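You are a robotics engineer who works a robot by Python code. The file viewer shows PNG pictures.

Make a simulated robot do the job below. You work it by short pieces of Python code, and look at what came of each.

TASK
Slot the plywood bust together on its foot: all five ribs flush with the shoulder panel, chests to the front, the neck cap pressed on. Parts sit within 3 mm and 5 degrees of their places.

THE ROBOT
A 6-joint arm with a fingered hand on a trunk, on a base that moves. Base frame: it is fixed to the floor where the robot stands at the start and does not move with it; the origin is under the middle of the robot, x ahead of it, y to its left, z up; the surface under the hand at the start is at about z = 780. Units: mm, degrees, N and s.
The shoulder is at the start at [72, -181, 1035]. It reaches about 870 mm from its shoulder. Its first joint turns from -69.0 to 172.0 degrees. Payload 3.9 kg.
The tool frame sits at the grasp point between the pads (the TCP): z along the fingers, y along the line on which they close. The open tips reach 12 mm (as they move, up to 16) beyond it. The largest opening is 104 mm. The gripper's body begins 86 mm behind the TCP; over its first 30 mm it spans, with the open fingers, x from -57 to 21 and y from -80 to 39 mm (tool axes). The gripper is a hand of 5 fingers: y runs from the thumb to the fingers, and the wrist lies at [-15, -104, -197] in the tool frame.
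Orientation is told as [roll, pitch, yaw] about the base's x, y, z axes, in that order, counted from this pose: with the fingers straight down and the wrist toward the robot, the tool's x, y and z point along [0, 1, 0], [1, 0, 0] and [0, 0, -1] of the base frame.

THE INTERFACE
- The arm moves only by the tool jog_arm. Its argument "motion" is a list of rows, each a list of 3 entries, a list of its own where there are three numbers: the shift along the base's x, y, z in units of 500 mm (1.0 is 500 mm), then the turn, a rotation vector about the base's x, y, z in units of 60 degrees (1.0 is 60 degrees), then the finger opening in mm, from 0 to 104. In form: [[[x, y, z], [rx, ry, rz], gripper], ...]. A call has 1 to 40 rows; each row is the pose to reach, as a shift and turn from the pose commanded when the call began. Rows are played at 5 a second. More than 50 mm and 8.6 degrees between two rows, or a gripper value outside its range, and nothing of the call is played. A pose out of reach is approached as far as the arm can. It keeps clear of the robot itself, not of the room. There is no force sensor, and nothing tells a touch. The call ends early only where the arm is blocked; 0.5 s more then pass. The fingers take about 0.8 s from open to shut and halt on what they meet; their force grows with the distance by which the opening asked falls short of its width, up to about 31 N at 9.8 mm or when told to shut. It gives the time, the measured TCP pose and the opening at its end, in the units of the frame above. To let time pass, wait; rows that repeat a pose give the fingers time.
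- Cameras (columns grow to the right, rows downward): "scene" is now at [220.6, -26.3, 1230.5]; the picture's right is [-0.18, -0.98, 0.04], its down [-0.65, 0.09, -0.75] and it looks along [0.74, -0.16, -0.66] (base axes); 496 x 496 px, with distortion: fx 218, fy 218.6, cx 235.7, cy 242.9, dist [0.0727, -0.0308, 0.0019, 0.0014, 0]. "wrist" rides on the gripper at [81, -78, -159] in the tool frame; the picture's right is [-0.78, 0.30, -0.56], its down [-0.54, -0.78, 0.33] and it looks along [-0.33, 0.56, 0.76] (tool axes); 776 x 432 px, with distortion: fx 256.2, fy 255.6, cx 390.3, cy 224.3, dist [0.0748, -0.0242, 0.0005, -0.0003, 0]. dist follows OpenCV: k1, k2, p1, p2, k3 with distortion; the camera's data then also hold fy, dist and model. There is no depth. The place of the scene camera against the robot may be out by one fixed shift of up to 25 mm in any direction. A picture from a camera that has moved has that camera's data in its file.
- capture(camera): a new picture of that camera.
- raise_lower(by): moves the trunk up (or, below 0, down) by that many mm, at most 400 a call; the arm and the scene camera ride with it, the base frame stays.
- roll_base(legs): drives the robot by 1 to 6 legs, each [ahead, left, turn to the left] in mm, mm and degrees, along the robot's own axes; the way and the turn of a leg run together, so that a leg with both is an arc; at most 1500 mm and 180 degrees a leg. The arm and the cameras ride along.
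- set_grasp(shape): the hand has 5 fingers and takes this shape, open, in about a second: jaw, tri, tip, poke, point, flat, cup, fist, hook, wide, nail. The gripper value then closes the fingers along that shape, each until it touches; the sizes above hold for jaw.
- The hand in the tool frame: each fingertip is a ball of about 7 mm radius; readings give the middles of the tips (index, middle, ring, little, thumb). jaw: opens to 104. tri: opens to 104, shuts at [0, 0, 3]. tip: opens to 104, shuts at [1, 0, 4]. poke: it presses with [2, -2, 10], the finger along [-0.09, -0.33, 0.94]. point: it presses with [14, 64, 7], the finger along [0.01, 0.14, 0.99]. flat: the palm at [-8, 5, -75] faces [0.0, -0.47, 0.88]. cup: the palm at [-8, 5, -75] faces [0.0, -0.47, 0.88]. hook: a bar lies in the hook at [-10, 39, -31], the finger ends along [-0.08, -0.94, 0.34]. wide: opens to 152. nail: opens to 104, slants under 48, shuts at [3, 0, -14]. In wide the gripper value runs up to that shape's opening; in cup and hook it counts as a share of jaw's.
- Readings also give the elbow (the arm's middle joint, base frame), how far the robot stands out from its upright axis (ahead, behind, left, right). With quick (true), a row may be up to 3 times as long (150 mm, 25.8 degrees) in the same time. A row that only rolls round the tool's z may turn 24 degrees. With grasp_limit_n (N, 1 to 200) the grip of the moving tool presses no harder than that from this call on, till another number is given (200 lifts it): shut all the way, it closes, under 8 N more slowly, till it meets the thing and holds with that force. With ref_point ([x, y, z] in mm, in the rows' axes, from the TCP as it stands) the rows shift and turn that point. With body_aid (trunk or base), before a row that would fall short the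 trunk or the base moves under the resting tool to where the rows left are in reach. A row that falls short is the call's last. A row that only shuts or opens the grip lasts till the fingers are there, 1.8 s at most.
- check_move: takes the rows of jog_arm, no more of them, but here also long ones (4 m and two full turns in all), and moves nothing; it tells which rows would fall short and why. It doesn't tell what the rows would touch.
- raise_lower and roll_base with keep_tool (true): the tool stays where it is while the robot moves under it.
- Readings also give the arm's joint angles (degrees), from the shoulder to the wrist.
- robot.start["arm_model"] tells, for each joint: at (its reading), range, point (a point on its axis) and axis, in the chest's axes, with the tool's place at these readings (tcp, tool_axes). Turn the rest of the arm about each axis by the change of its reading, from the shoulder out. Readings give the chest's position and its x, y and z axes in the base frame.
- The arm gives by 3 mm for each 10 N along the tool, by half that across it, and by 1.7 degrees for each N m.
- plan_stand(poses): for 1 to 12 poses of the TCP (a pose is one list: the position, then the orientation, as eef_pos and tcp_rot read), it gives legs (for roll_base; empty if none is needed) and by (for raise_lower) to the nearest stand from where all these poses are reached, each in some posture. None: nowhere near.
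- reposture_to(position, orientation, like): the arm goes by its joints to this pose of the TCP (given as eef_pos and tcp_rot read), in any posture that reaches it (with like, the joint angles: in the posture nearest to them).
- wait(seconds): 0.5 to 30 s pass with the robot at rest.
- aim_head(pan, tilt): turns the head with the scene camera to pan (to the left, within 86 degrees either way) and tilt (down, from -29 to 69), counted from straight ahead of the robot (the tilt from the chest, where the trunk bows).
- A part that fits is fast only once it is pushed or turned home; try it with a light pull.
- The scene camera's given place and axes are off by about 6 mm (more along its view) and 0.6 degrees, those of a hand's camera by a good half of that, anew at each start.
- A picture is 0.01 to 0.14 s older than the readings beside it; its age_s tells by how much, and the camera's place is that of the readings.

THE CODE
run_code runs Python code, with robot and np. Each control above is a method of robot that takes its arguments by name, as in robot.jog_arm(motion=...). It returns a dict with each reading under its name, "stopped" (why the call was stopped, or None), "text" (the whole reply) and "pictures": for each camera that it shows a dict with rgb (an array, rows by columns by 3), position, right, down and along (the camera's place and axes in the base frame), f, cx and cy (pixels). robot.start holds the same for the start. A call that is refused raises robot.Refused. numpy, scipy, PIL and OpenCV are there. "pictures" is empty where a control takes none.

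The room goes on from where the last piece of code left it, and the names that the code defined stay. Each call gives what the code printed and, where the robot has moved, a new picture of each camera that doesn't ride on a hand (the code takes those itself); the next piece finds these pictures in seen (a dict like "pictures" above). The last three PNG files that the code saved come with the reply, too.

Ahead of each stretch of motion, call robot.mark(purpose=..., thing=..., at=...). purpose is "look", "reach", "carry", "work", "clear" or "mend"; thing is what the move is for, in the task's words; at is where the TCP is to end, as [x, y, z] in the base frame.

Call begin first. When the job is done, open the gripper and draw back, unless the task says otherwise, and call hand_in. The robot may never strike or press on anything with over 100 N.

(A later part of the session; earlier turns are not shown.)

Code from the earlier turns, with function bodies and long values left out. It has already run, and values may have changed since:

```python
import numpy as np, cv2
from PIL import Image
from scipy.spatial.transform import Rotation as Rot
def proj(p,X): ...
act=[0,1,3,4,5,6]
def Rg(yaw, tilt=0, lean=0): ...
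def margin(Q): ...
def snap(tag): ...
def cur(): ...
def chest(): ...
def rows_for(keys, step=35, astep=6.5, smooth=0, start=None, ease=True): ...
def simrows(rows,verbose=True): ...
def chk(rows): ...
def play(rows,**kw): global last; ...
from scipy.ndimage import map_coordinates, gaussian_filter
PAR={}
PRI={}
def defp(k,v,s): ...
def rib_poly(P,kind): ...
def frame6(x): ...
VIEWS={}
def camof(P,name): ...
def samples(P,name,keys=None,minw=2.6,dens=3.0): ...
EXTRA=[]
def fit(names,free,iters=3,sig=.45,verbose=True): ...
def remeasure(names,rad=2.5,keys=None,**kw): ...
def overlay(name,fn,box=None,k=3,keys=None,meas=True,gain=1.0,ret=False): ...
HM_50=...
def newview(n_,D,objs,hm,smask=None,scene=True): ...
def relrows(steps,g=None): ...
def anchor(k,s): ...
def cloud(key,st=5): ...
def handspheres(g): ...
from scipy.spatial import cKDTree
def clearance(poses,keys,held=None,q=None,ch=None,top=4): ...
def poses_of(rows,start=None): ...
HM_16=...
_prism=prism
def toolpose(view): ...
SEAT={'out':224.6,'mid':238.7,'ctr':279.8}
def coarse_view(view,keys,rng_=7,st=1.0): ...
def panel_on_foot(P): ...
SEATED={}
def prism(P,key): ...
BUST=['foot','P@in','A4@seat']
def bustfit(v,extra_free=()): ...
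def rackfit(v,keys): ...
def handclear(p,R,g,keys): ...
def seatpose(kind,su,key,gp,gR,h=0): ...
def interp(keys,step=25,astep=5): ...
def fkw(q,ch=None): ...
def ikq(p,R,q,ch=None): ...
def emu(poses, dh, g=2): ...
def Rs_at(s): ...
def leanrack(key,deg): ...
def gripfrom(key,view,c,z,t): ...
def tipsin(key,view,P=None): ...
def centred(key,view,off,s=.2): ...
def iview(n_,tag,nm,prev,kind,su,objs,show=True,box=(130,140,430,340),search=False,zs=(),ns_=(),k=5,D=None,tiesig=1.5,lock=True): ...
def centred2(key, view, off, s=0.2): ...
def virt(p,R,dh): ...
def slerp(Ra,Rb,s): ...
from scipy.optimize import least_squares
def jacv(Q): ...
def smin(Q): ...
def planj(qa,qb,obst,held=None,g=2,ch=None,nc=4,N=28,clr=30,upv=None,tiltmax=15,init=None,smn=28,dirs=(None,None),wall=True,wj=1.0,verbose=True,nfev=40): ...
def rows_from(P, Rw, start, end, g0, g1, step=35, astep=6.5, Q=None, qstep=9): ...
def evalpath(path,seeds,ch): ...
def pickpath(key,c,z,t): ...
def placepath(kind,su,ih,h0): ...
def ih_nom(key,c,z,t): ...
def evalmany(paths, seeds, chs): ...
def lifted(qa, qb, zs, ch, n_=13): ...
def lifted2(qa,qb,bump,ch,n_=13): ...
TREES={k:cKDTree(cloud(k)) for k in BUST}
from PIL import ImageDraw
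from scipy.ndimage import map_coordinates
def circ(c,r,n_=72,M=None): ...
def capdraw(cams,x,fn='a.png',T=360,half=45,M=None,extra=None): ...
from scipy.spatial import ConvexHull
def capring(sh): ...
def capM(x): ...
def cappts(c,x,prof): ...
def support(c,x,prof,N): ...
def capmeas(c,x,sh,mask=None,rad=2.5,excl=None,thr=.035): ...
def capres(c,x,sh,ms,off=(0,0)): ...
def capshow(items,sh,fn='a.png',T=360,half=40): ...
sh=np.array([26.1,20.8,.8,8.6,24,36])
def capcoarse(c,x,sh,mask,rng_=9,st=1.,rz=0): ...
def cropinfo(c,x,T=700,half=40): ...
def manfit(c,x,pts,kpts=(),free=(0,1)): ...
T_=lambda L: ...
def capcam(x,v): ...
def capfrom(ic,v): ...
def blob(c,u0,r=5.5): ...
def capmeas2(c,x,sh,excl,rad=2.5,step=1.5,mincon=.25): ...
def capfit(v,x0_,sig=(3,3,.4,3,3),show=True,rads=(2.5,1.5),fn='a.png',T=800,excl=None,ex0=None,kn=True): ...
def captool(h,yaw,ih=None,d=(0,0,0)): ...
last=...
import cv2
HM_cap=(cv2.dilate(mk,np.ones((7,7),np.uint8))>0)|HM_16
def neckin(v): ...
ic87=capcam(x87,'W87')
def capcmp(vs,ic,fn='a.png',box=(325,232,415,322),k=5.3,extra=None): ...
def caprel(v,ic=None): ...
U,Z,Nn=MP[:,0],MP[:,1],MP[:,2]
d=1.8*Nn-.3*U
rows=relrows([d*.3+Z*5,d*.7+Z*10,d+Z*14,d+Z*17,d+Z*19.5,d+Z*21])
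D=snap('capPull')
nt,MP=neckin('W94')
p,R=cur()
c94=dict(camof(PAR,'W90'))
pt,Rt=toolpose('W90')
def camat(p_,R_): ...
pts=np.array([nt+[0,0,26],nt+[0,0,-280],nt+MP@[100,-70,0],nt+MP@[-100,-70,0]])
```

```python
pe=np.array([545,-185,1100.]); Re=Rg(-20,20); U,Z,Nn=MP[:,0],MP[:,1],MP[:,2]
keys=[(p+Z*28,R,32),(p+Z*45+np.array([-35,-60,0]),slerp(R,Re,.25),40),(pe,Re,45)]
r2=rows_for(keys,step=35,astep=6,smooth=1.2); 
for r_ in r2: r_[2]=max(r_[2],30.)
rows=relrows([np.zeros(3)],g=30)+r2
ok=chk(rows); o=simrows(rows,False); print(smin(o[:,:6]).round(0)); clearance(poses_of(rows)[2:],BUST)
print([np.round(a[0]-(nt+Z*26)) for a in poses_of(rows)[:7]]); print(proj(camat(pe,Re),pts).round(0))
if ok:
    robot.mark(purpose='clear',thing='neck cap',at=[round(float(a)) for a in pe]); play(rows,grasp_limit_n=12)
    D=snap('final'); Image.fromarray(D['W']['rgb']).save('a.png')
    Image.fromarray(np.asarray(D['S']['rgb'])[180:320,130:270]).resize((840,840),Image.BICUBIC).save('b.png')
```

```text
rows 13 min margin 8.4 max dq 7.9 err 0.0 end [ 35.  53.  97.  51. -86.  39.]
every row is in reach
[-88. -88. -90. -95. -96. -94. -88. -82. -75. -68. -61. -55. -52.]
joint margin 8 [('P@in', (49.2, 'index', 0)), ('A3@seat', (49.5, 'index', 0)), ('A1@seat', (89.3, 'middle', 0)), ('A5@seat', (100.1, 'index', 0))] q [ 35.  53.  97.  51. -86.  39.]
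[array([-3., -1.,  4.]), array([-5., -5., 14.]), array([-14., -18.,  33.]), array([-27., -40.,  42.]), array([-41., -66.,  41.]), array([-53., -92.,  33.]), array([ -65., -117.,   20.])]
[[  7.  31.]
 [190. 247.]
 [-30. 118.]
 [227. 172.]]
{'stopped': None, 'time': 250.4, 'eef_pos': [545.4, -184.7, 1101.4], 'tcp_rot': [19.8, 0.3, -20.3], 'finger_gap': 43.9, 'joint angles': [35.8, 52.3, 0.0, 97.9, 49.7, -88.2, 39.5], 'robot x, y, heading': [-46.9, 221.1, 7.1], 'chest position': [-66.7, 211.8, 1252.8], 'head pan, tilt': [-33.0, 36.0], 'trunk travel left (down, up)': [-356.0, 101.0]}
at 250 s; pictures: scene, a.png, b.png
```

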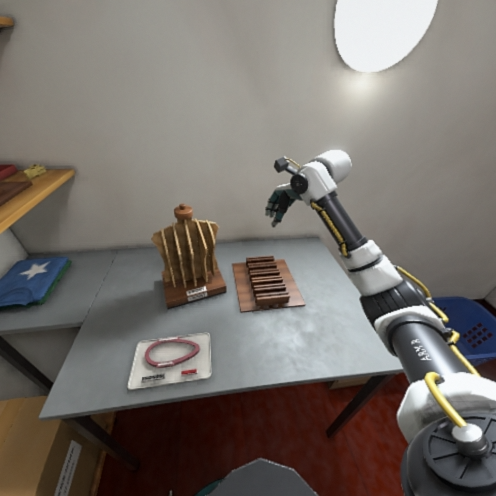

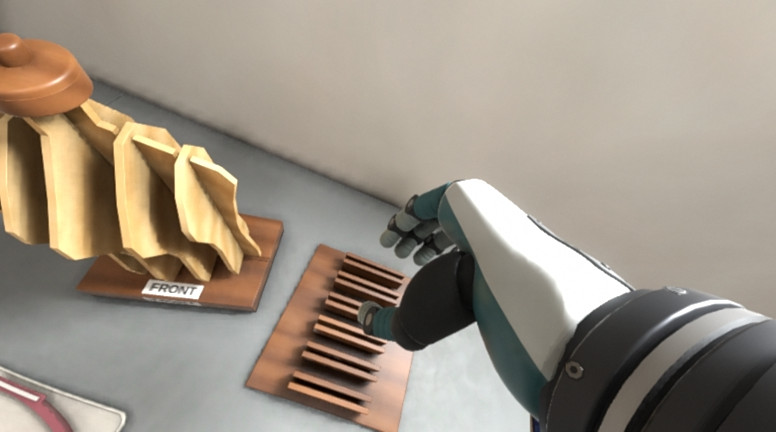

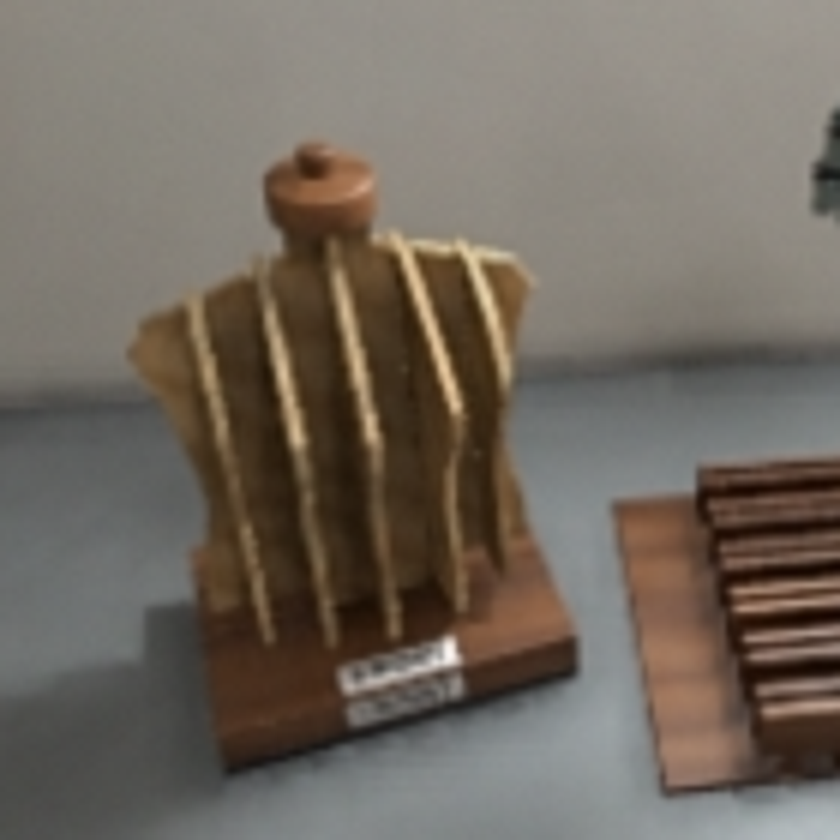

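```python
def prism(P,key):
    if key in SEATED:
        kind,su=SEATED[key]; oP,MP=frame6(P['P@in']); M=np.c_[-MP[:,2],MP[:,1],MP[:,0]]; x=P[key]; o_=oP+MP@np.array([su,SEAT[kind]+x[0],0])
        if len(x)>1:
            Rm=Rot.from_rotvec(MP@np.radians([x[4],x[1],x[3]])).as_matrix(); piv=oP+MP@np.array([su,150,0]); o_=piv+Rm@(o_-piv)+MP[:,0]*x[2]; M=Rm@M
        return rib_poly(P,kind),o_,M,P['th'][0]
    return _prism(P,key)
RIBS=['A4@seat','A5@seat','A3@seat','A1@seat','A2@seat']
for k in RIBS: defp(k,[0,0,0,0,0],[2,5,.4,.4,.4])
newview(95,D,BUST,HM_50,scene=False)
c=camof(PAR,'W95'); nt,MP=neckin('W95'); Uc=cappts(c,np.r_[nt-MP[:,1]*10,0,0],capring(sh)[0]); mk=np.zeros(HM_16.shape,np.uint8); cv2.fillConvexPoly(mk,Uc[ConvexHull(Uc).vertices].round().astype(np.int32),1); VIEWS['W95']['mask']=(cv2.dilate(mk,np.ones((13,13),np.uint8))>0)|HM_50
def yawscan(vs,key):
    sc=[]
    for a in np.arange(-9,9.1,.5):
        PAR[key][1]=a; s=0
        for v in vs:
            c=camof(PAR,v); sm=samples(PAR,v,[key],minw=1.5,dens=3); im=GR[v]
            if not sm: continue
            u=np.array([q[3] for q in sm]); N=np.array([q[4] for q in sm]); g=np.linalg.norm(np.stack([map_coordinates(im[0][...,k],[u[:,1],u[:,0]],order=1)*N[:,0]+map_coordinates(im[1][...,k],[u[:,1],u[:,0]],order=1)*N[:,1] for k in range(3)],1),axis=1); s+=np.minimum(g,.2).mean()
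        sc.append((s/len(vs),a))
    sc.sort(reverse=True); PAR[key][1]=sc[0][1]; return [(round(s,3),a) for s,a in sc[:3]]
GR={}
for v in ('W88','W89','W90','W91','W95'):
    im=np.log(np.asarray(VIEWS[v]['p']['rgb'],float)+25); GR[v]=(gaussian_filter(im,(.7,.7,0),order=(0,1,0)),gaussian_filter(im,(.7,.7,0),order=(1,0,0)))
sv=PAR['P@in'].copy(); bustfit('W90')
for k in RIBS: print(k,yawscan(['W90'],k))
EXTRA[:]=[panel_on_foot]
for rad in (2,1.5): remeasure(['W90'],rad); fit(['W90'],RIBS+['P@in','v_W90'],2,verbose=rad<2)
EXTRA[:]=[]
for k in RIBS: print(k,PAR[k].round(1),fit.sd[k].round(1))
print(PAR['P@in'].round(2),PAR['foot'].round(2))
overlay('W90','a.png',(200,220,420,400),5,gain=1.1)
```

```text
coarse view W90 [ 0.11 -1.35 -0.02  1.31]
{'W90': (377, 0.24)}
P [673.81  58.87 839.06  -6.12  -1.1    0.01] foot [674.42  59.35  -6.01 819.64] v [ 0.75 -1.06 -1.02 -0.14 -0.07 -0.08] {}
A4@seat [(np.float64(0.178), np.float64(1.0)), (np.float64(0.176), np.float64(1.5)), (np.float64(0.176), np.float64(0.5))]
A5@seat [(np.float64(0.195), np.float64(0.5)), (np.float64(0.193), np.float64(0.0)), (np.float64(0.19), np.float64(-0.5))]
A3@seat [(np.float64(0.193), np.float64(0.0)), (np.float64(0.19), np.float64(-0.5)), (np.float64(0.19), np.float64(0.5))]
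A1@seat [(np.float64(0.188), np.float64(7.0)), (np.float64(0.188), np.float64(8.5)), (np.float64(0.187), np.float64(7.5))]
A2@seat [(np.float64(0.2), np.float64(9.0)), (np.float64(0.2), np.float64(8.5)), (np.float64(0.2), np.float64(8.0))]
{'W90': (441, 0.13)}
A4@seat [ 0.8  1.1 -0.2 -0.  -0.1] [1.7 0.2 0.1 0.1 0.4]
A5@seat [-0.5 -0.1  0.  -0.1  0.3] [0.9 0.1 0.2 0.1 0.2]
A3@seat [ 0.1 -0.7 -0.2 -0.2 -0. ] [1.2 0.2 0.2 0.2 0.2]
A1@seat [ 0.6  6.7 -0.  -0.4 -0.1] [1.3 0.4 0.4 0.3 0.4]
A2@seat [ 0.3  6.5 -0.  -0.2  0. ] [1.2 0.7 0.4 0.3 0.4]
[673.78  59.13 839.37  -5.95  -1.2    0.03] [674.42  59.35  -6.01 819.64]
at 250 s; pictures: a.png
```

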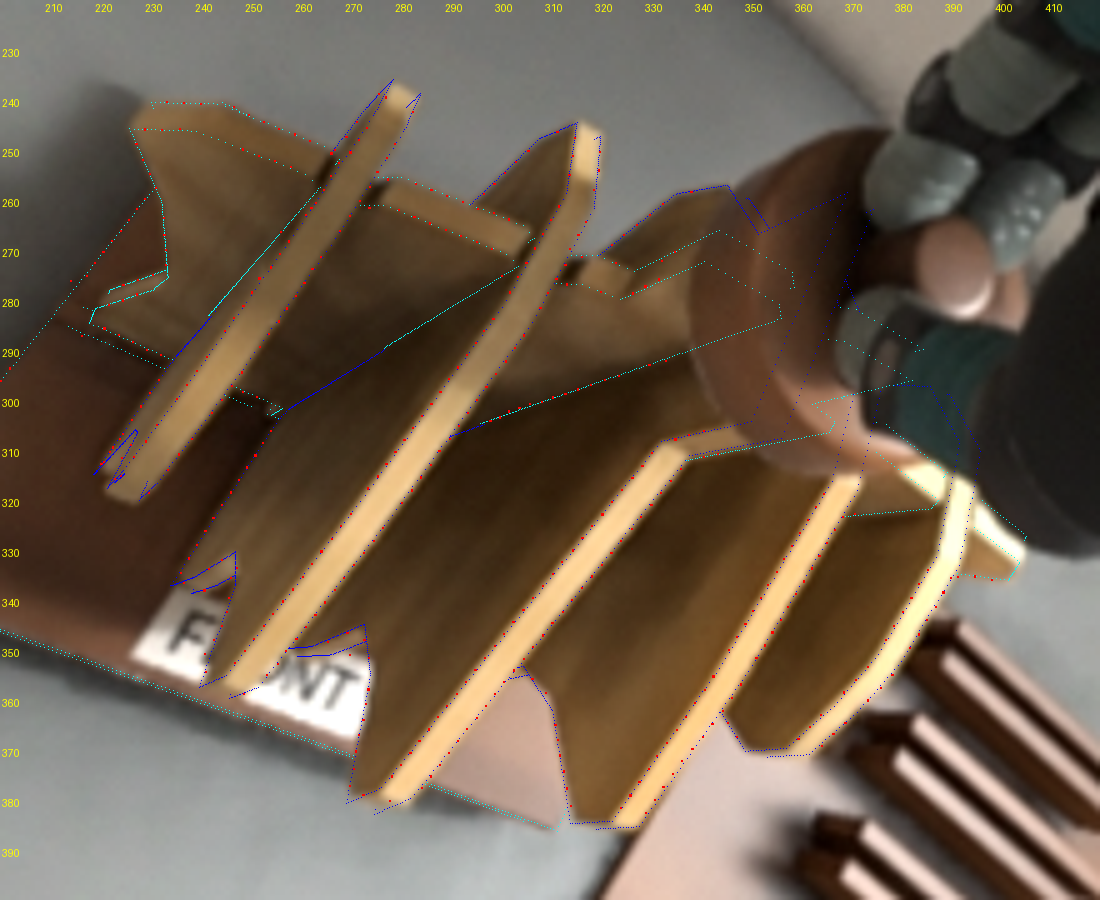

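```python
def yawfit(v,keys=RIBS,scan=(),lock=True,show=None,fn='a.png',k=4):
    im=np.log(np.asarray(VIEWS[v]['p']['rgb'],float)+25); GR[v]=(gaussian_filter(im,(.7,.7,0),order=(0,1,0)),gaussian_filter(im,(.7,.7,0),order=(1,0,0)))
    PRI['v_'+v]=(np.zeros(6),np.array([1.5]*3+[.25]*3))
    if lock:
        coarse_view(v,['P@in','A5@seat','A3@seat','foot'],6,1.0)
    for kk in scan: print(kk,yawscan([v],kk))
    anchor('P@in',[1,1,.3,.3,.5,.1]); anchor('foot',[.5,.5,.2,.15]); EXTRA[:]=[panel_on_foot]
    for rad in (2.5,2,1.5): remeasure([v],rad); fit([v],list(keys)+['P@in','v_'+v],2,verbose=rad<2)
    EXTRA[:]=[]
    for kk in keys: print(kk,'h %.1f turn %.1f (+-%.1f)'%(PAR[kk][0],PAR[kk][1],fit.sd[kk][1]),PAR[kk][2:].round(1))
    print('P',PAR['P@in'].round(1),'v',PAR['v_'+v].round(1))
    if show: overlay(v,fn,show,k,gain=1.1)
yawfit('W95',show=(0,60,320,330),k=3.6)
print(PAR['out'].round(0))
```

```text
coarse view W95 [ 0.1  0.  -2.   0. ]
{'W95': (659, 0.24)}
A4@seat h 0.0 turn 0.0 (+-5.0) [0. 0. 0.]
A5@seat h -0.2 turn -0.6 (+-0.2) [-0.1  0.2  0.1]
A3@seat h -0.3 turn -0.5 (+-0.2) [-0.1  0.1 -0. ]
A1@seat h 0.6 turn 7.1 (+-0.1) [-0.2  0.2  0.5]
A2@seat h 1.1 turn 6.8 (+-0.2) [-0.   0.2  0.2]
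P [673.4  59.6 839.4  -6.3  -1.8   0. ] v [-0.7 -0.1 -0.2 -0.2  0.   0.2]
[  13.    0.   32.  -15.   42.  -29.   51.  -46.   53.  -65.   39. -104.   35. -134.   38. -228.  -38. -227.  -37. -190.  -25. -136.  -28. -100.  -32.  -54.  -27.  -18.  -11.    0.]
at 250 s; pictures: a.png
```

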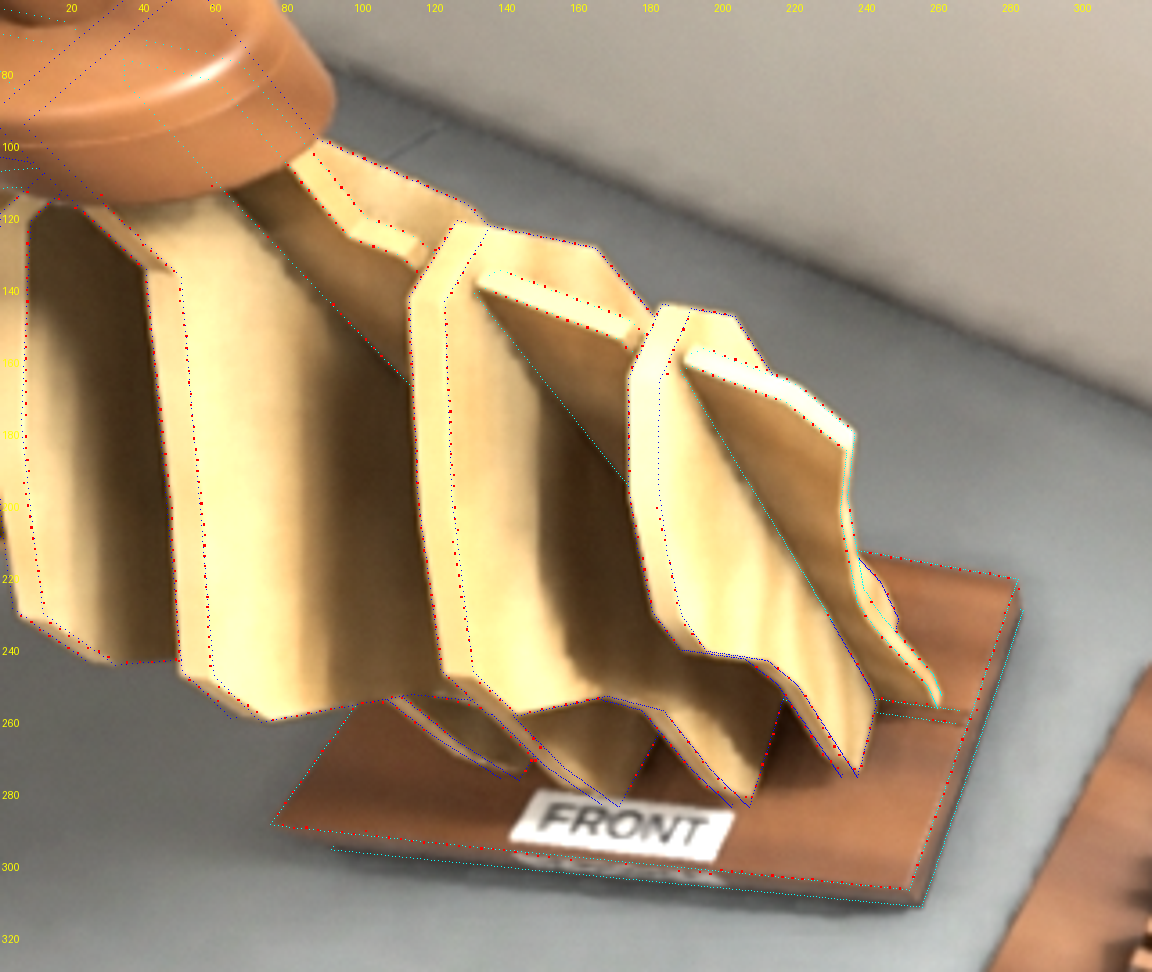

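```python
PAR['P@in'][4]=-1.3; PAR['P@in'][:2]=[673.7,59.2]; PAR['P@in'][3]=-6.1; PAR['A4@seat'][1]=1.1
oP,MP=frame6(PAR['P@in']); U,Z,Nn=MP[:,0],MP[:,1],MP[:,2]
def tipat(key,c,z,turn,gap=0):
    sv=PAR[key].copy(); PAR[key][1]=turn; poly,o_,M,t=prism(PAR,key); PAR[key][:]=sv
    return o_+M@np.array([c,z,-(3+7+gap)])
def toolfortip(X,R,g): return X-R@np.array([6,7+g/2,4.])
def clr2(p,R,g,key):
    S,N=handspheres(g); C_=S[:,:3]@R.T+p; out=[]
    for k in BUST+['cap']:
        d=TREES[k].query(C_)[0]-S[:,3]
        if k==key: d[:3]=99
        j=d.argmin(); out.append((round(float(d[j]),1),k,str(N[j])))
    return sorted(out)[:2]
TREES={k:cKDTree(cloud(k)) for k in BUST}; nt=oP+Z*279.8; TREES['cap']=cKDTree(np.vstack([circ(nt+Z*z,r) for z,r in ((-10,26),(0,26),(10,26),(26,9))]))
CT={'A1@seat':(64,-68),'A2@seat':(40,-54)}; qn=np.array(last['joint angles'])[act]
for yaw in (-30,-45,-60):
  for t in (35,50):
    for g in (44,70):
        R=Rg(yaw,t); s=''
        for key,(c_,z_) in CT.items():
            p=toolfortip(tipat(key,c_,z_,7),R,g); p2=toolfortip(tipat(key,c_,z_,0),R,g); q,e=ikq(p,R,[35,30,100,20,-80,70])
            s+=' | %s %s m%.0f s%.0f'%(clr2(p,R,g,key),[a for a in clr2(p2,R,g,key) if a[1]!=key][:1],margin(q[None])[0] if e<1 else -99,smin(q)[0])
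        print(yaw,t,g,s.replace('@seat','').replace("'",''))
```

```text
-30 35 44  | [(7.0, A1, index), (7.4, A2, middle)] [(10.2, A2, middle)] m32 s-89 | [(7.4, A2, index), (20.2, A1, thumb)] [(18.3, A1, thumb)] m35 s-92
-30 35 70  | [(6.3, A1, index), (8.8, A2, middle)] [(12.1, A2, middle)] m31 s-86 | [(6.6, A2, index), (28.4, P@in, index)] [(30.0, P@in, index)] m34 s-89
-30 50 44  | [(6.0, A2, index), (8.8, A1, index)] [(9.7, A2, middle)] m35 s-87 | [(9.0, A2, index), (19.3, A1, thumb)] [(17.4, A1, thumb)] m41 s-88
-30 50 70  | [(8.1, A2, middle), (8.2, A1, index)] [(11.7, A2, middle)] m32 s-85 | [(8.3, A2, index), (28.4, P@in, index)] [(30.0, P@in, index)] m38 s-87
-45 35 44  | [(6.8, A1, index), (9.5, A2, index)] [(16.1, A2, middle)] m27 s-93 | [(6.6, A1, thumb), (7.0, A2, index)] [(7.0, A1, thumb)] m33 s-96
-45 35 70  | [(5.7, A1, index), (11.4, A2, index)] [(18.0, A2, middle)] m25 s-92 | [(6.0, A2, index), (25.3, A1, thumb)] [(27.8, A1, thumb)] m32 s-94
-45 50 44  | [(7.7, A1, middle), (9.3, A2, index)] [(15.3, A2, index)] m32 s-91 | [(5.7, A1, thumb), (7.9, A2, middle)] [(6.3, A1, thumb)] m39 s-93
-45 50 70  | [(7.1, A1, index), (11.3, A2, index)] [(17.5, A2, middle)] m30 s-90 | [(7.5, A2, index), (24.7, A1, thumb)] [(27.4, A1, thumb)] m37 s-92
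-60 35 44  | [(5.9, A1, index), (10.6, A3, thumb)] [(10.8, A3, thumb)] m18 s-99 | [(-5.2, A1, thumb), (6.3, A2, index)] [(-0.9, A1, thumb)] m25 s-101
-60 35 70  | [(4.6, A1, index), (13.7, A2, index)] [(20.4, A2, index)] m16 s-98 | [(5.2, A2, index), (13.6, A3, thumb)] [(10.1, A3, thumb)] m23 s-100
-60 50 44  | [(5.3, A1, middle), (9.5, A3, thumb)] [(9.9, A3, thumb)] m20 s-91 | [(-5.7, A1, thumb), (5.7, A2, middle)] [(-0.8, A1, thumb)] m28 s-94
-60 50 70  | [(5.3, A1, middle), (14.2, A2, index)] [(20.6, A2, index)] m18 s-90 | [(5.7, A2, middle), (12.7, A3, thumb)] [(9.1, A3, thumb)] m25 s-93
at 250 s; pictures: none, as the robot has not moved
```

```python
Rn=Rg(-42,40); gN=64
X1=tipat('A1@seat',64,-68,7,gap=5); pA=toolfortip(X1,Rn,gN); pPre=pA-Nn*26
p,R=cur(); keys=[(pPre+np.array([-28,-45,25]),slerp(R,Rn,.75),60),(pPre,Rn,gN)]
rows=rows_for(keys,step=32,astep=6,smooth=1.2); ok=chk(rows); clearance(poses_of(rows),BUST); print(clr2(pA,Rn,gN,'none'),clr2(pPre,Rn,gN,'none'))
if ok:
    robot.mark(purpose='mend',thing='mid rib',at=[round(float(a)) for a in pA]); play(rows); print(last['fingertips'])
    D=snap('preNudge'); Image.fromarray(D['W']['rgb']).save('a.png')
```

```text
rows 10 min margin 23.4 max dq 8.6 err 0.0 end [ 21.   7. 115.  -1. -83.  63.]
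every row is in reach
joint margin 23 [('A1@seat', (9.1, 'index', 9)), ('A2@seat', (31.4, 'index', 9)), ('A3@seat', (49.6, 'index', 9)), ('P@in', (77.5, 'index', 9))] q [ 21.   7. 115.  -1. -83.  63.]
[(5.1, 'A1@seat', 'index'), (7.1, 'A2@seat', 'index')] [(9.1, 'A1@seat', 'index'), (31.4, 'A2@seat', 'index')]
{'stopped': None, 'time': 253.1, 'eef_pos': [542.8, 31.2, 1005.2], 'tcp_rot': [40.0, -0.2, -42.0], 'finger_gap': 62.6, 'joint angles': [20.6, 6.7, 0.0, 115.2, -1.4, -82.3, 63.3], 'robot x, y, heading': [-46.9, 221.1, 7.1], 'chest position': [-67.7, 214.9, 1252.3], 'head pan, tilt': [-33.0, 36.0], 'trunk travel left (down, up)': [-356.0, 101.0]}
[[6.5, 39.5, 4.0], [-11.1, 38.2, 3.1], [-28.3, 39.0, 0.0], [-42.7, 41.5, -11.8], [-0.4, -39.6, 3.0]]
at 253 s; pictures: scene, a.png
```

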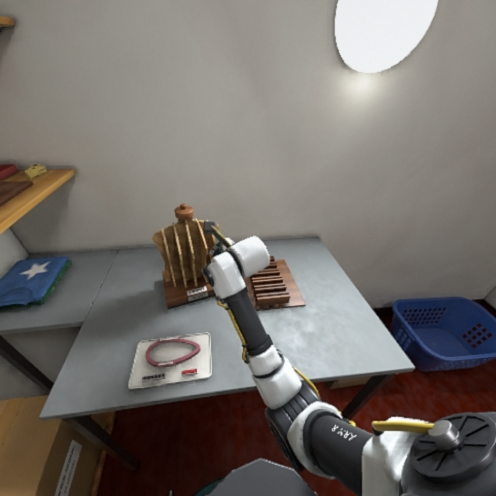

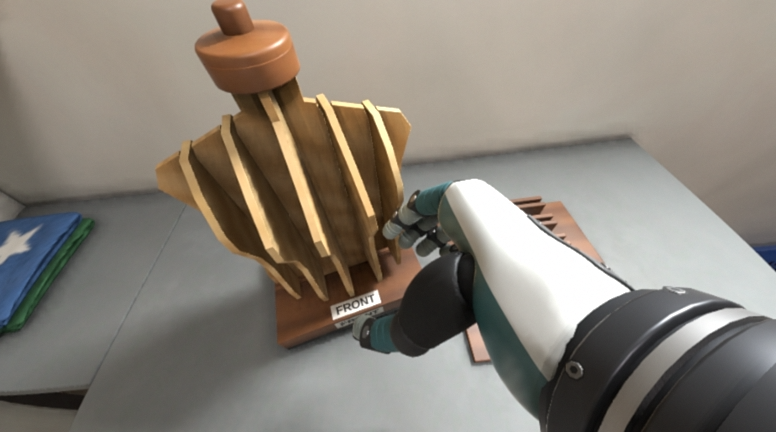

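```python
def handcapmask(v):
    c=camof(PAR,v); nt,MP=neckin(v); mk=np.zeros(HM_16.shape,np.uint8)
    for prof in capring(sh):
        Uc=cappts(c,np.r_[nt-MP[:,1]*10,0,0],prof); cv2.fillConvexPoly(mk,Uc[ConvexHull(Uc).vertices].round().astype(np.int32),1)
    th=np.zeros_like(mk); cv2.fillPoly(th,[np.array([(350,314),(385,305),(400,290),(440,300),(440,365),(352,355)])],1)
    return (cv2.dilate(mk,np.ones((13,13),np.uint8))>0)|HM_50|(th>0)
def tiprel(v,key):
    pt,Rt=toolpose(v); X=pt+Rt@np.array([6,7+gN/2,4.]); poly,o_,M,t=prism(PAR,key); l=(X-o_)@M; print('index tip in rib: c %.1f z %.1f gap to face %.1f'%(l[0],l[1],-l[2]-10)); return X
newview(96,D,BUST,HM_50,scene=False); VIEWS['W96']['mask']=handcapmask('W96')
yawfit('W96',show=(140,0,440,360),k=3); Xt=tiprel('W96','A1@seat'); print((toolpose('W96')[0]-cur()[0]).round(1))
c=camof(PAR,'W96'); nt,MP=neckin('W96'); xc=np.r_[nt-MP[:,1]*10,0,-1.2]
for rad in (3,2,1.5):
    ms=capmeas(c,xc,sh,None,rad); xc=least_squares(lambda z:np.r_[capres(c,z,sh,ms)/.4,(z[:3]-(nt-MP[:,1]*10))/[1.,3,4]],xc,loss='soft_l1').x
print('cap rel neck u,h,n',((xc[:3]-nt)@MP).round(1),'tilt',np.degrees(capM(xc)[:,2]@MP)[[0,2]].round(1)); capshow([('W96',c,xc,ms,(0,0))],sh,'b.png',T=700,half=48)
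```

```text
coarse view W96 [ 0.105  3.    -1.     0.   ]
{'W96': (864, 0.14)}
A4@seat h -0.4 turn 1.2 (+-0.2) [ 0.3  0.1 -0.2]
A5@seat h -0.0 turn -0.1 (+-0.1) [ 0.2 -0.  -0. ]
A3@seat h -1.5 turn -0.8 (+-0.1) [-0.2 -0.1 -0. ]
A1@seat h 1.0 turn 7.0 (+-0.1) [ 0.2 -0.1  0.1]
A2@seat h 0.5 turn 6.6 (+-0.3) [-0.  -0.2 -0.1]
P [673.6  59.1 839.3  -6.1  -1.5  -0. ] v [ 2.3 -0.8  0.5 -0.1 -0.   0.1]
index tip in rib: c 89.0 z -70.6 gap to face 5.1
[ 0.  -2.7  0.1]
cap rel neck u,h,n [-0.6 -9.7 -6.7] tilt [-0.6 -1.4]
at 253 s; pictures: a.png, b.png
```

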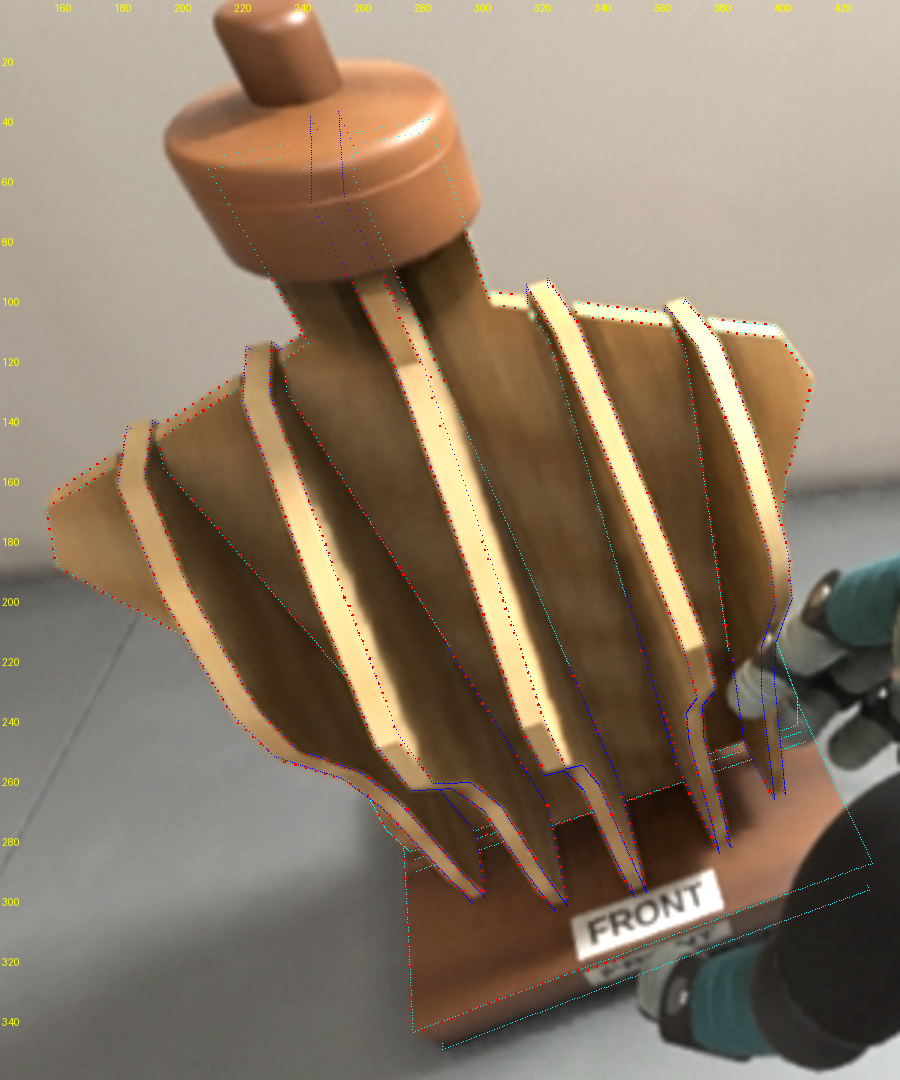

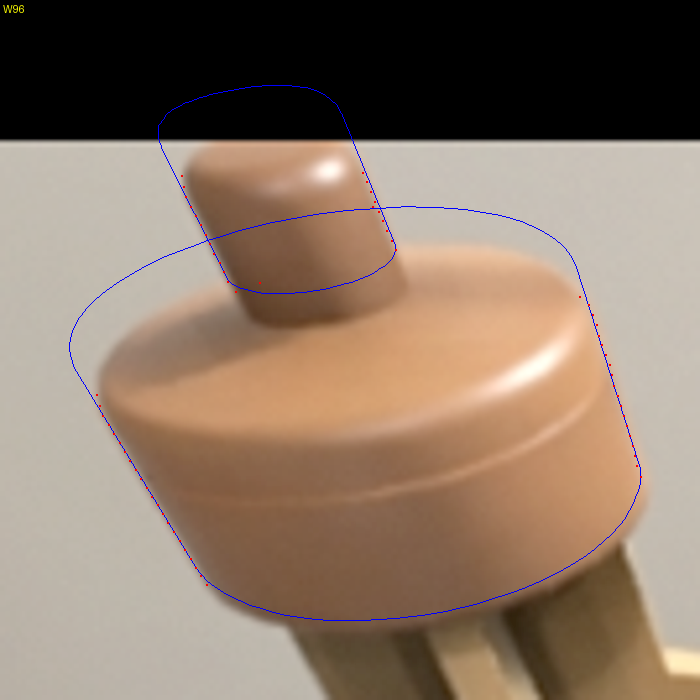

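```python
oP,MP=frame6(PAR['P@in']); U,Z,Nn=MP[:,0],MP[:,1],MP[:,2]; poly,o_,M,t=prism(PAR,'A1@seat'); inn=-M[:,0]*24+Z*2
rows=relrows([inn*.3,inn*.75,inn+U*1.5,inn+U*4.5,inn+U*7.5,inn+U*10.5]); chk(rows); play(rows)
def nview(n_,scan,show=(280,80,440,320)):
    global D
    D=snap('nudge%d'%n_); v='W%d'%n_; newview(n_,D,BUST,HM_50,scene=False); VIEWS[v]['mask']=handcapmask(v); PAR['v_'+v][:]=PAR['v_W%d'%(n_-1)]*.7
    yawfit(v,scan=scan,show=show,k=4.2)
nview(97,['A1@seat'],(200,40,440,320)); tiprel('W97','A1@seat')
```

```text
rows 6 min margin 27.9 max dq 2.4 err 0.0 end [ 25.   5. 109.  -3. -80.  62.]
every row is in reach
{'stopped': None, 'time': 254.5, 'eef_pos': [567.9, 41.4, 1008.4], 'tcp_rot': [40.0, -0.2, -42.0], 'finger_gap': 62.6, 'joint angles': [24.9, 4.4, 0.0, 109.5, -3.2, -80.7, 62.1], 'robot x, y, heading': [-46.9, 221.1, 7.1], 'chest position': [-67.4, 215.2, 1252.3], 'head pan, tilt': [-33.0, 36.0], 'trunk travel left (down, up)': [-356.0, 101.0]}
coarse view W97 [ 0.109 -1.    -1.     0.   ]
A1@seat [(np.float64(0.2), np.float64(-2.0)), (np.float64(0.2), np.float64(-1.5)), (np.float64(0.199), np.float64(-2.5))]
{'W97': (790, 0.13)}
A4@seat h -0.7 turn 1.3 (+-0.2) [ 0.4  0.  -0. ]
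A5@seat h -0.4 turn -0.1 (+-0.1) [ 0.2 -0.   0. ]
A3@seat h -1.0 turn -0.6 (+-0.1) [-0.1 -0.1  0.2]
A1@seat h 1.2 turn -1.5 (+-0.1) [ 0.1 -0.2  0. ]
A2@seat h 0.6 turn 6.5 (+-0.4) [-0.1 -0.2 -0.1]
P [673.6  59.1 839.3  -6.1  -1.7  -0.1] v [ 1.1 -0.9  0.9 -0.2  0.   0.2]
index tip in rib: c 60.3 z -67.8 gap to face 3.6
at 255 s; pictures: scene, a.png
```

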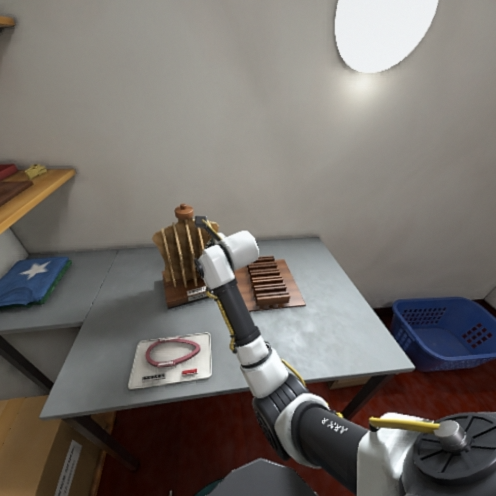

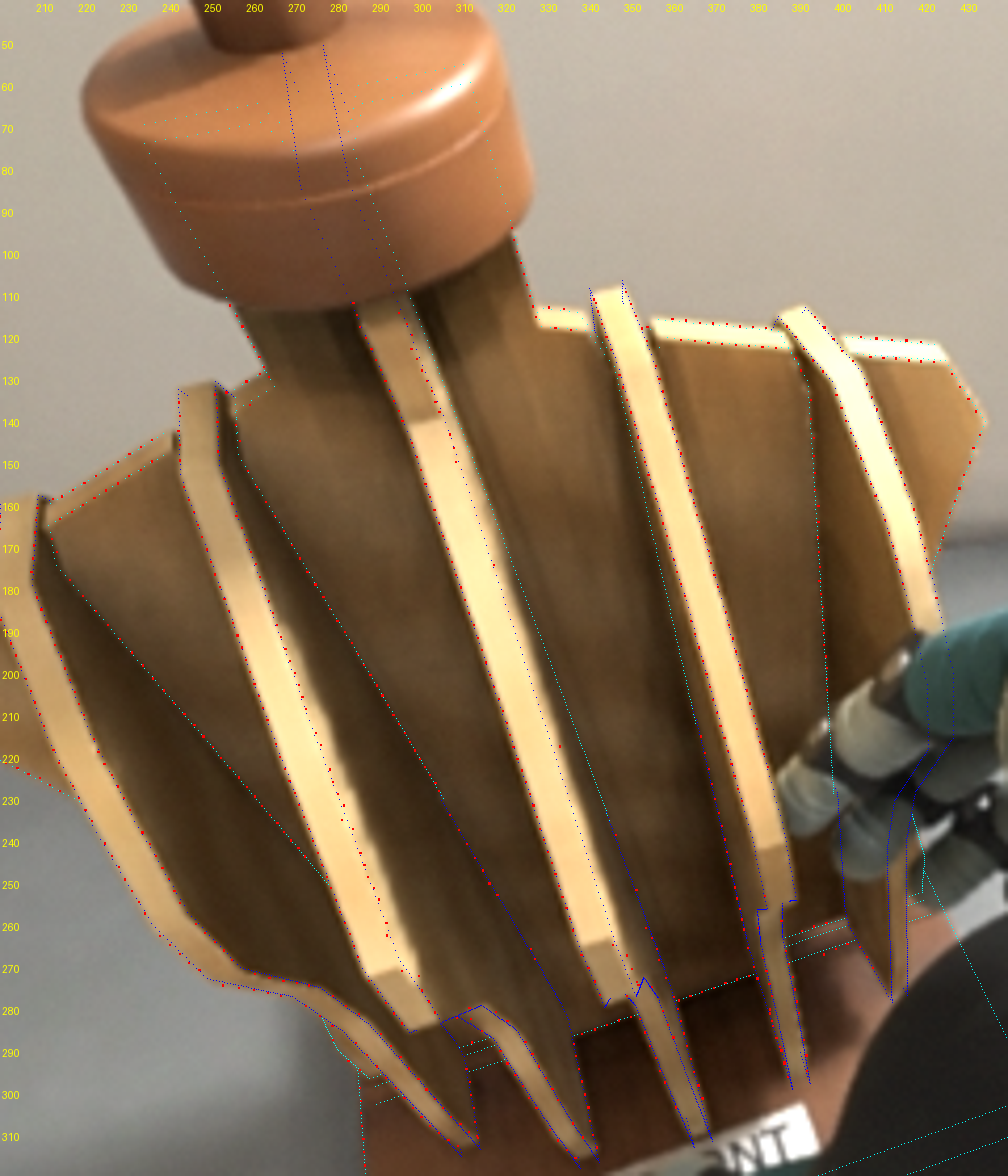

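```python
oP,MP=frame6(PAR['P@in']); U,Z,Nn=MP[:,0],MP[:,1],MP[:,2]; TREES.update({k:cKDTree(cloud(k)) for k in BUST})
pt,Rt=toolpose('W97'); X0=pt+Rt@np.array([6,7+gN/2,4.]); X2=tipat('A2@seat',45,-55,6.6,gap=8); d=X2-X0; print((d@MP).round(1))
st=[-U*2.5-Nn*3,-U*10-Nn*11,-U*26-Nn*12,U*(d@U)*.93-Nn*8+Z*(d@Z)*.7,U*(d@U)+Nn*(d@Nn)*.3+Z*(d@Z),U*(d@U)+Nn*(d@Nn)*.8+Z*(d@Z),d]
rows=relrows(st); ok=chk(rows)
for p_,R_,g_ in poses_of(rows,(pt,Rt)): print(clr2(p_,R_,gN,'none'))
```

```text
[-47.1  -1.   18. ]
rows 7 min margin 28.6 max dq 4.4 err 0.0 end [ 25.  16. 107.   7. -78.  66.]
every row is in reach
[(6.4, 'A1@seat', 'index'), (13.7, 'A2@seat', 'index')]
[(14.1, 'A1@seat', 'index'), (16.7, 'A2@seat', 'index')]
[(13.2, 'A2@seat', 'index'), (30.0, 'A1@seat', 'index')]
[(13.0, 'A2@seat', 'index'), (47.6, 'A1@seat', 'index')]
[(7.6, 'A2@seat', 'index'), (41.4, 'A1@seat', 'thumb')]
[(8.0, 'A2@seat', 'index'), (33.1, 'A1@seat', 'thumb')]
[(8.4, 'A2@seat', 'index'), (29.8, 'A1@seat', 'thumb')]
at 255 s; pictures: scene
```

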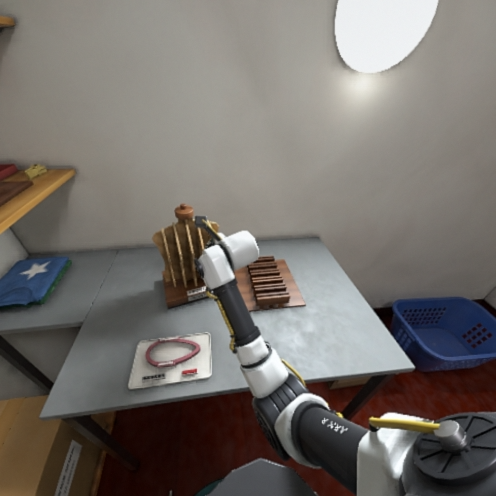

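```python
robot.mark(purpose='mend',thing='small rib',at=[round(float(a)) for a in cur()[0]+d]); play(rows)
nview(98,[],(160,40,440,320)); tiprel('W98','A2@seat')
```

```text
{'stopped': None, 'time': 256.2, 'eef_pos': [580.2, -6.7, 1007.3], 'tcp_rot': [40.0, -0.1, -41.9], 'finger_gap': 62.6, 'joint angles': [24.9, 14.9, 0.0, 107.3, 6.2, -78.5, 65.3], 'robot x, y, heading': [-46.9, 221.1, 7.1], 'chest position': [-67.2, 214.6, 1252.3], 'head pan, tilt': [-33.0, 36.0], 'trunk travel left (down, up)': [-356.0, 101.0]}
coarse view W98 [0.105 2.    0.    1.   ]
{'W98': (931, 0.15)}
A4@seat h -0.2 turn 1.1 (+-0.2) [0.5 0.1 0.1]
A5@seat h -0.2 turn 0.1 (+-0.1) [0.4 0.  0. ]
A3@seat h -1.1 turn -0.9 (+-0.1) [-0.  -0.2  0.2]
A1@seat h -0.2 turn -1.2 (+-0.1) [ 0.2 -0.1  0.1]
A2@seat h 0.4 turn 6.7 (+-0.2) [-0.1 -0.2 -0. ]
P [673.8  59.3 839.4  -6.1  -1.6  -0.1] v [ 1.8 -0.8  1.6 -0.1 -0.1  0.1]
index tip in rib: c 46.8 z -56.7 gap to face 8.4
at 256 s; pictures: scene, a.png
```

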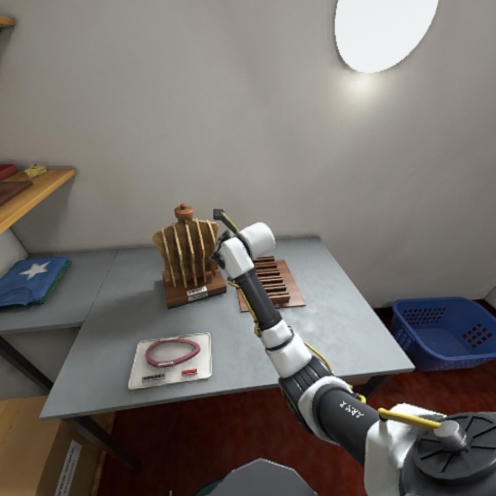

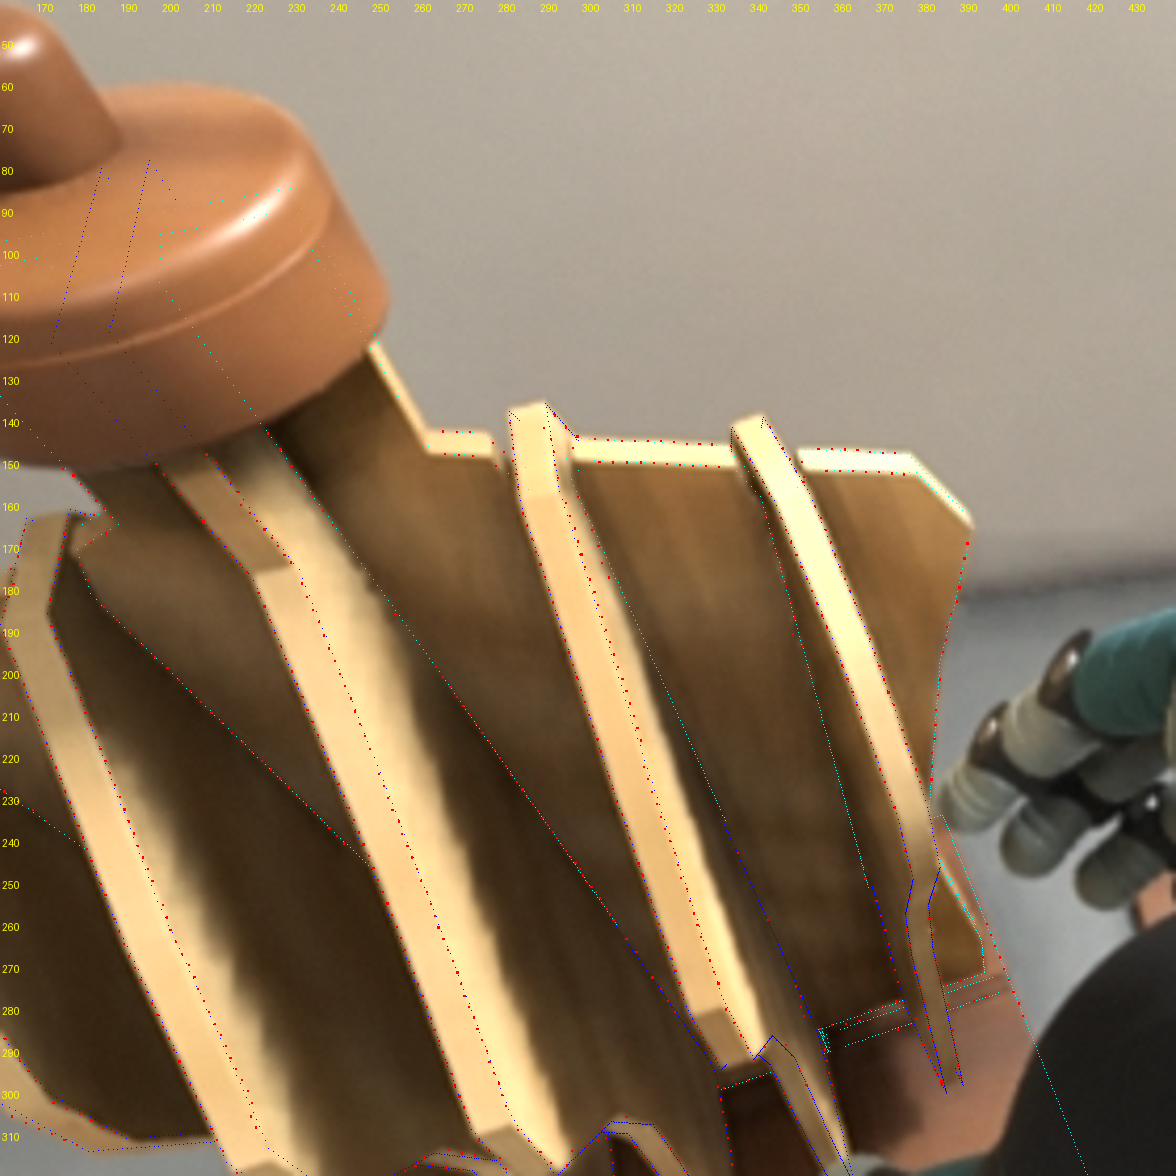

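```python
oP,MP=frame6(PAR['P@in']); U,Z,Nn=MP[:,0],MP[:,1],MP[:,2]
rows=relrows([U*2.5+Nn*1,U*5+Nn*1.5,U*7+Nn*1.5,U*8.5+Nn*1.5]); play(rows)
nview(99,['A2@seat'],(160,40,440,320)); tiprel('W99','A2@seat')
```

```text
{'stopped': None, 'time': 257.3, 'eef_pos': [583.0, 1.1, 1008.5], 'tcp_rot': [40.0, -0.2, -41.9], 'finger_gap': 62.6, 'joint angles': [25.6, 13.0, 0.0, 106.7, 4.6, -78.7, 64.6], 'robot x, y, heading': [-46.9, 221.1, 7.1], 'chest position': [-67.3, 214.7, 1252.3], 'head pan, tilt': [-33.0, 36.0], 'trunk travel left (down, up)': [-356.0, 101.0]}
coarse view W99 [ 0.103 -1.     0.    -2.   ]
A2@seat [(np.float64(0.17), np.float64(2.5)), (np.float64(0.17), np.float64(2.0)), (np.float64(0.168), np.float64(1.5))]
{'W99': (891, 0.16)}
A4@seat h -0.2 turn 1.0 (+-0.2) [0.4 0.1 0.1]
A5@seat h -0.3 turn 0.1 (+-0.1) [ 0.4 -0.   0.1]
A3@seat h -1.4 turn -0.9 (+-0.1) [-0.1 -0.2  0.3]
A1@seat h -0.4 turn -1.2 (+-0.1) [ 0.1 -0.1 -0. ]
A2@seat h 1.3 turn 1.4 (+-0.2) [ 0.1 -0.3 -0. ]
P [673.9  59.3 839.4  -6.   -1.5  -0.1] v [ 0.2 -0.5 -0.  -0.1 -0.   0.1]
index tip in rib: c 43.9 z -55.2 gap to face 2.6
at 257 s; pictures: scene, a.png
```

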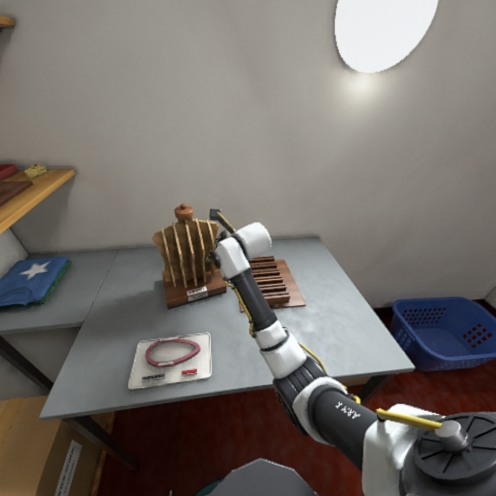

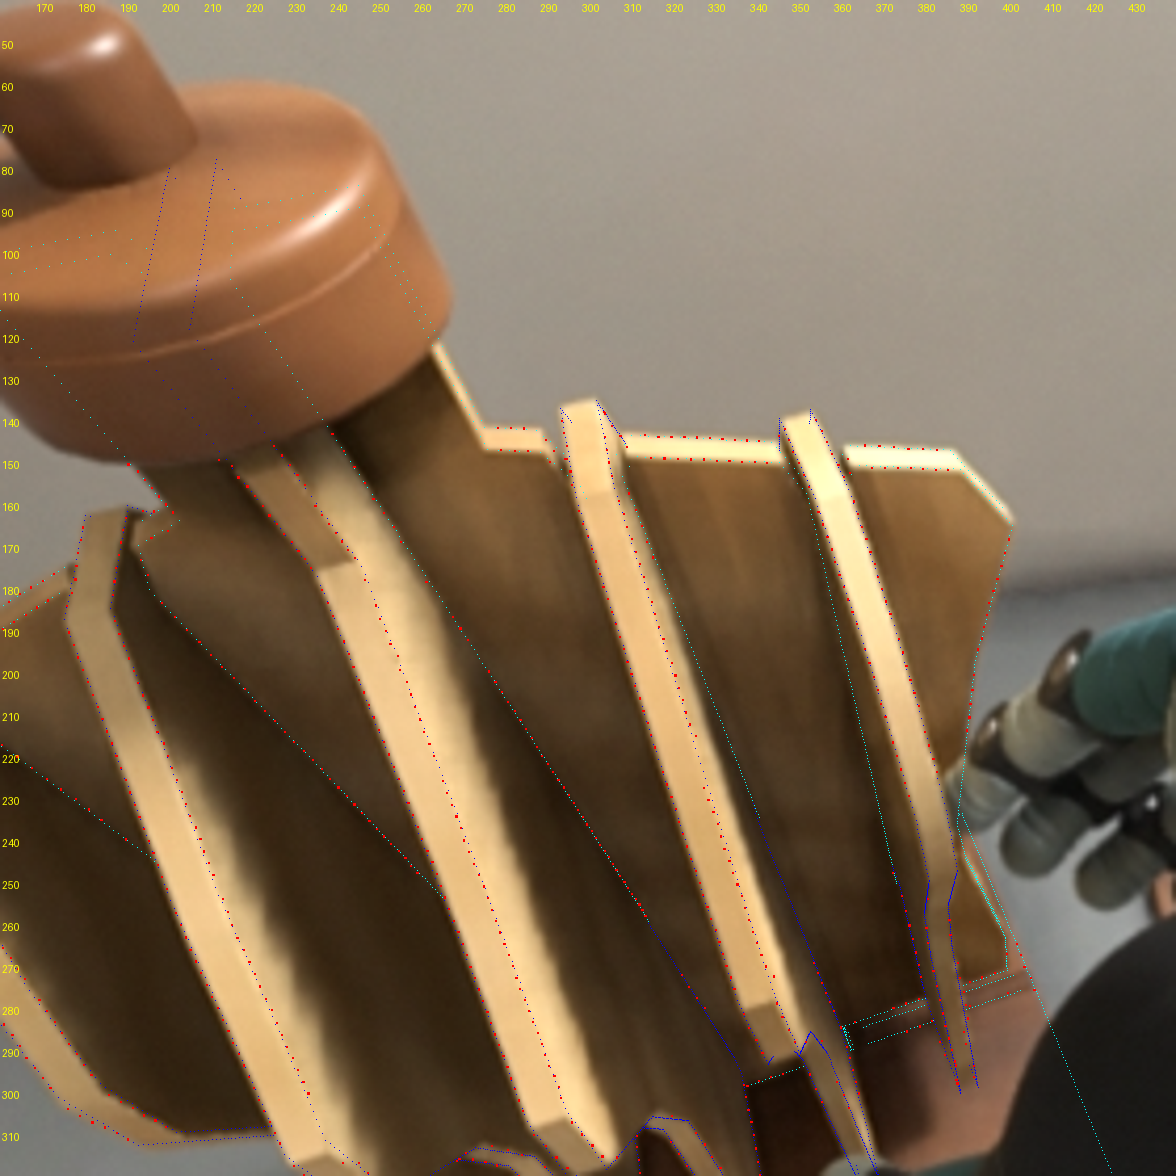

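```python
def ringshow(vs,rings,ctr=(0,0),fn='a.png',T=700,half=44):
    tiles=[]
    for v in vs:
        c=camof(PAR,v); nt,MP=NK[v]; M=np.c_[MP[:,2],MP[:,0],MP[:,1]]; u=proj(c,nt[None])[0]; hw=int(256*half/np.linalg.norm(nt-c['position'])*1.35); x0,y0=int(u[0])-hw,int(u[1])-hw; k=T/(2*hw)
        a=Image.fromarray(np.asarray(c['rgb'])).crop((x0,y0,x0+2*hw,y0+2*hw)).resize((T,T),Image.BICUBIC); dr=ImageDraw.Draw(a); dr.text((3,3),'%s %d %d %.2f'%(v,x0,y0,k),fill=(255,255,0))
        for r_,h,col in rings:
            for p_ in (proj(c,circ(nt+MP@[ctr[0],h,ctr[1]],r_,120,M))+.5-[x0,y0])*k: dr.rectangle((p_[0]-.5,p_[1]-.5,p_[0]+.5,p_[1]+.5),fill=col)
        tiles.append(np.asarray(a))
    Image.fromarray(np.hstack(tiles)).save(fn)
NK={}
for v in ('W96','W97','W98','W99'):
    if v!='W99': sv={k:PAR[k].copy() for k in RIBS}; PAR['A1@seat'][1]=7 if v=='W96' else -1.3; PAR['A2@seat'][1]=6.6
    anchor('P@in',[.3,.3,.2,.2,.5,.1]); EXTRA[:]=[panel_on_foot]; remeasure([v],1.5); fit([v],['P@in','v_'+v],2,verbose=False); EXTRA[:]=[]; NK[v]=neckin(v)
    if v!='W99': PAR.update(sv)
ringshow(['W96','W99'],[(26.5,-12,(0,255,255)),(26.5,0,(0,0,255)),(8.6,10.5,(0,255,0)),(7.5,22.5,(255,0,0))])
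```

```text
at 257 s; pictures: a.png
```

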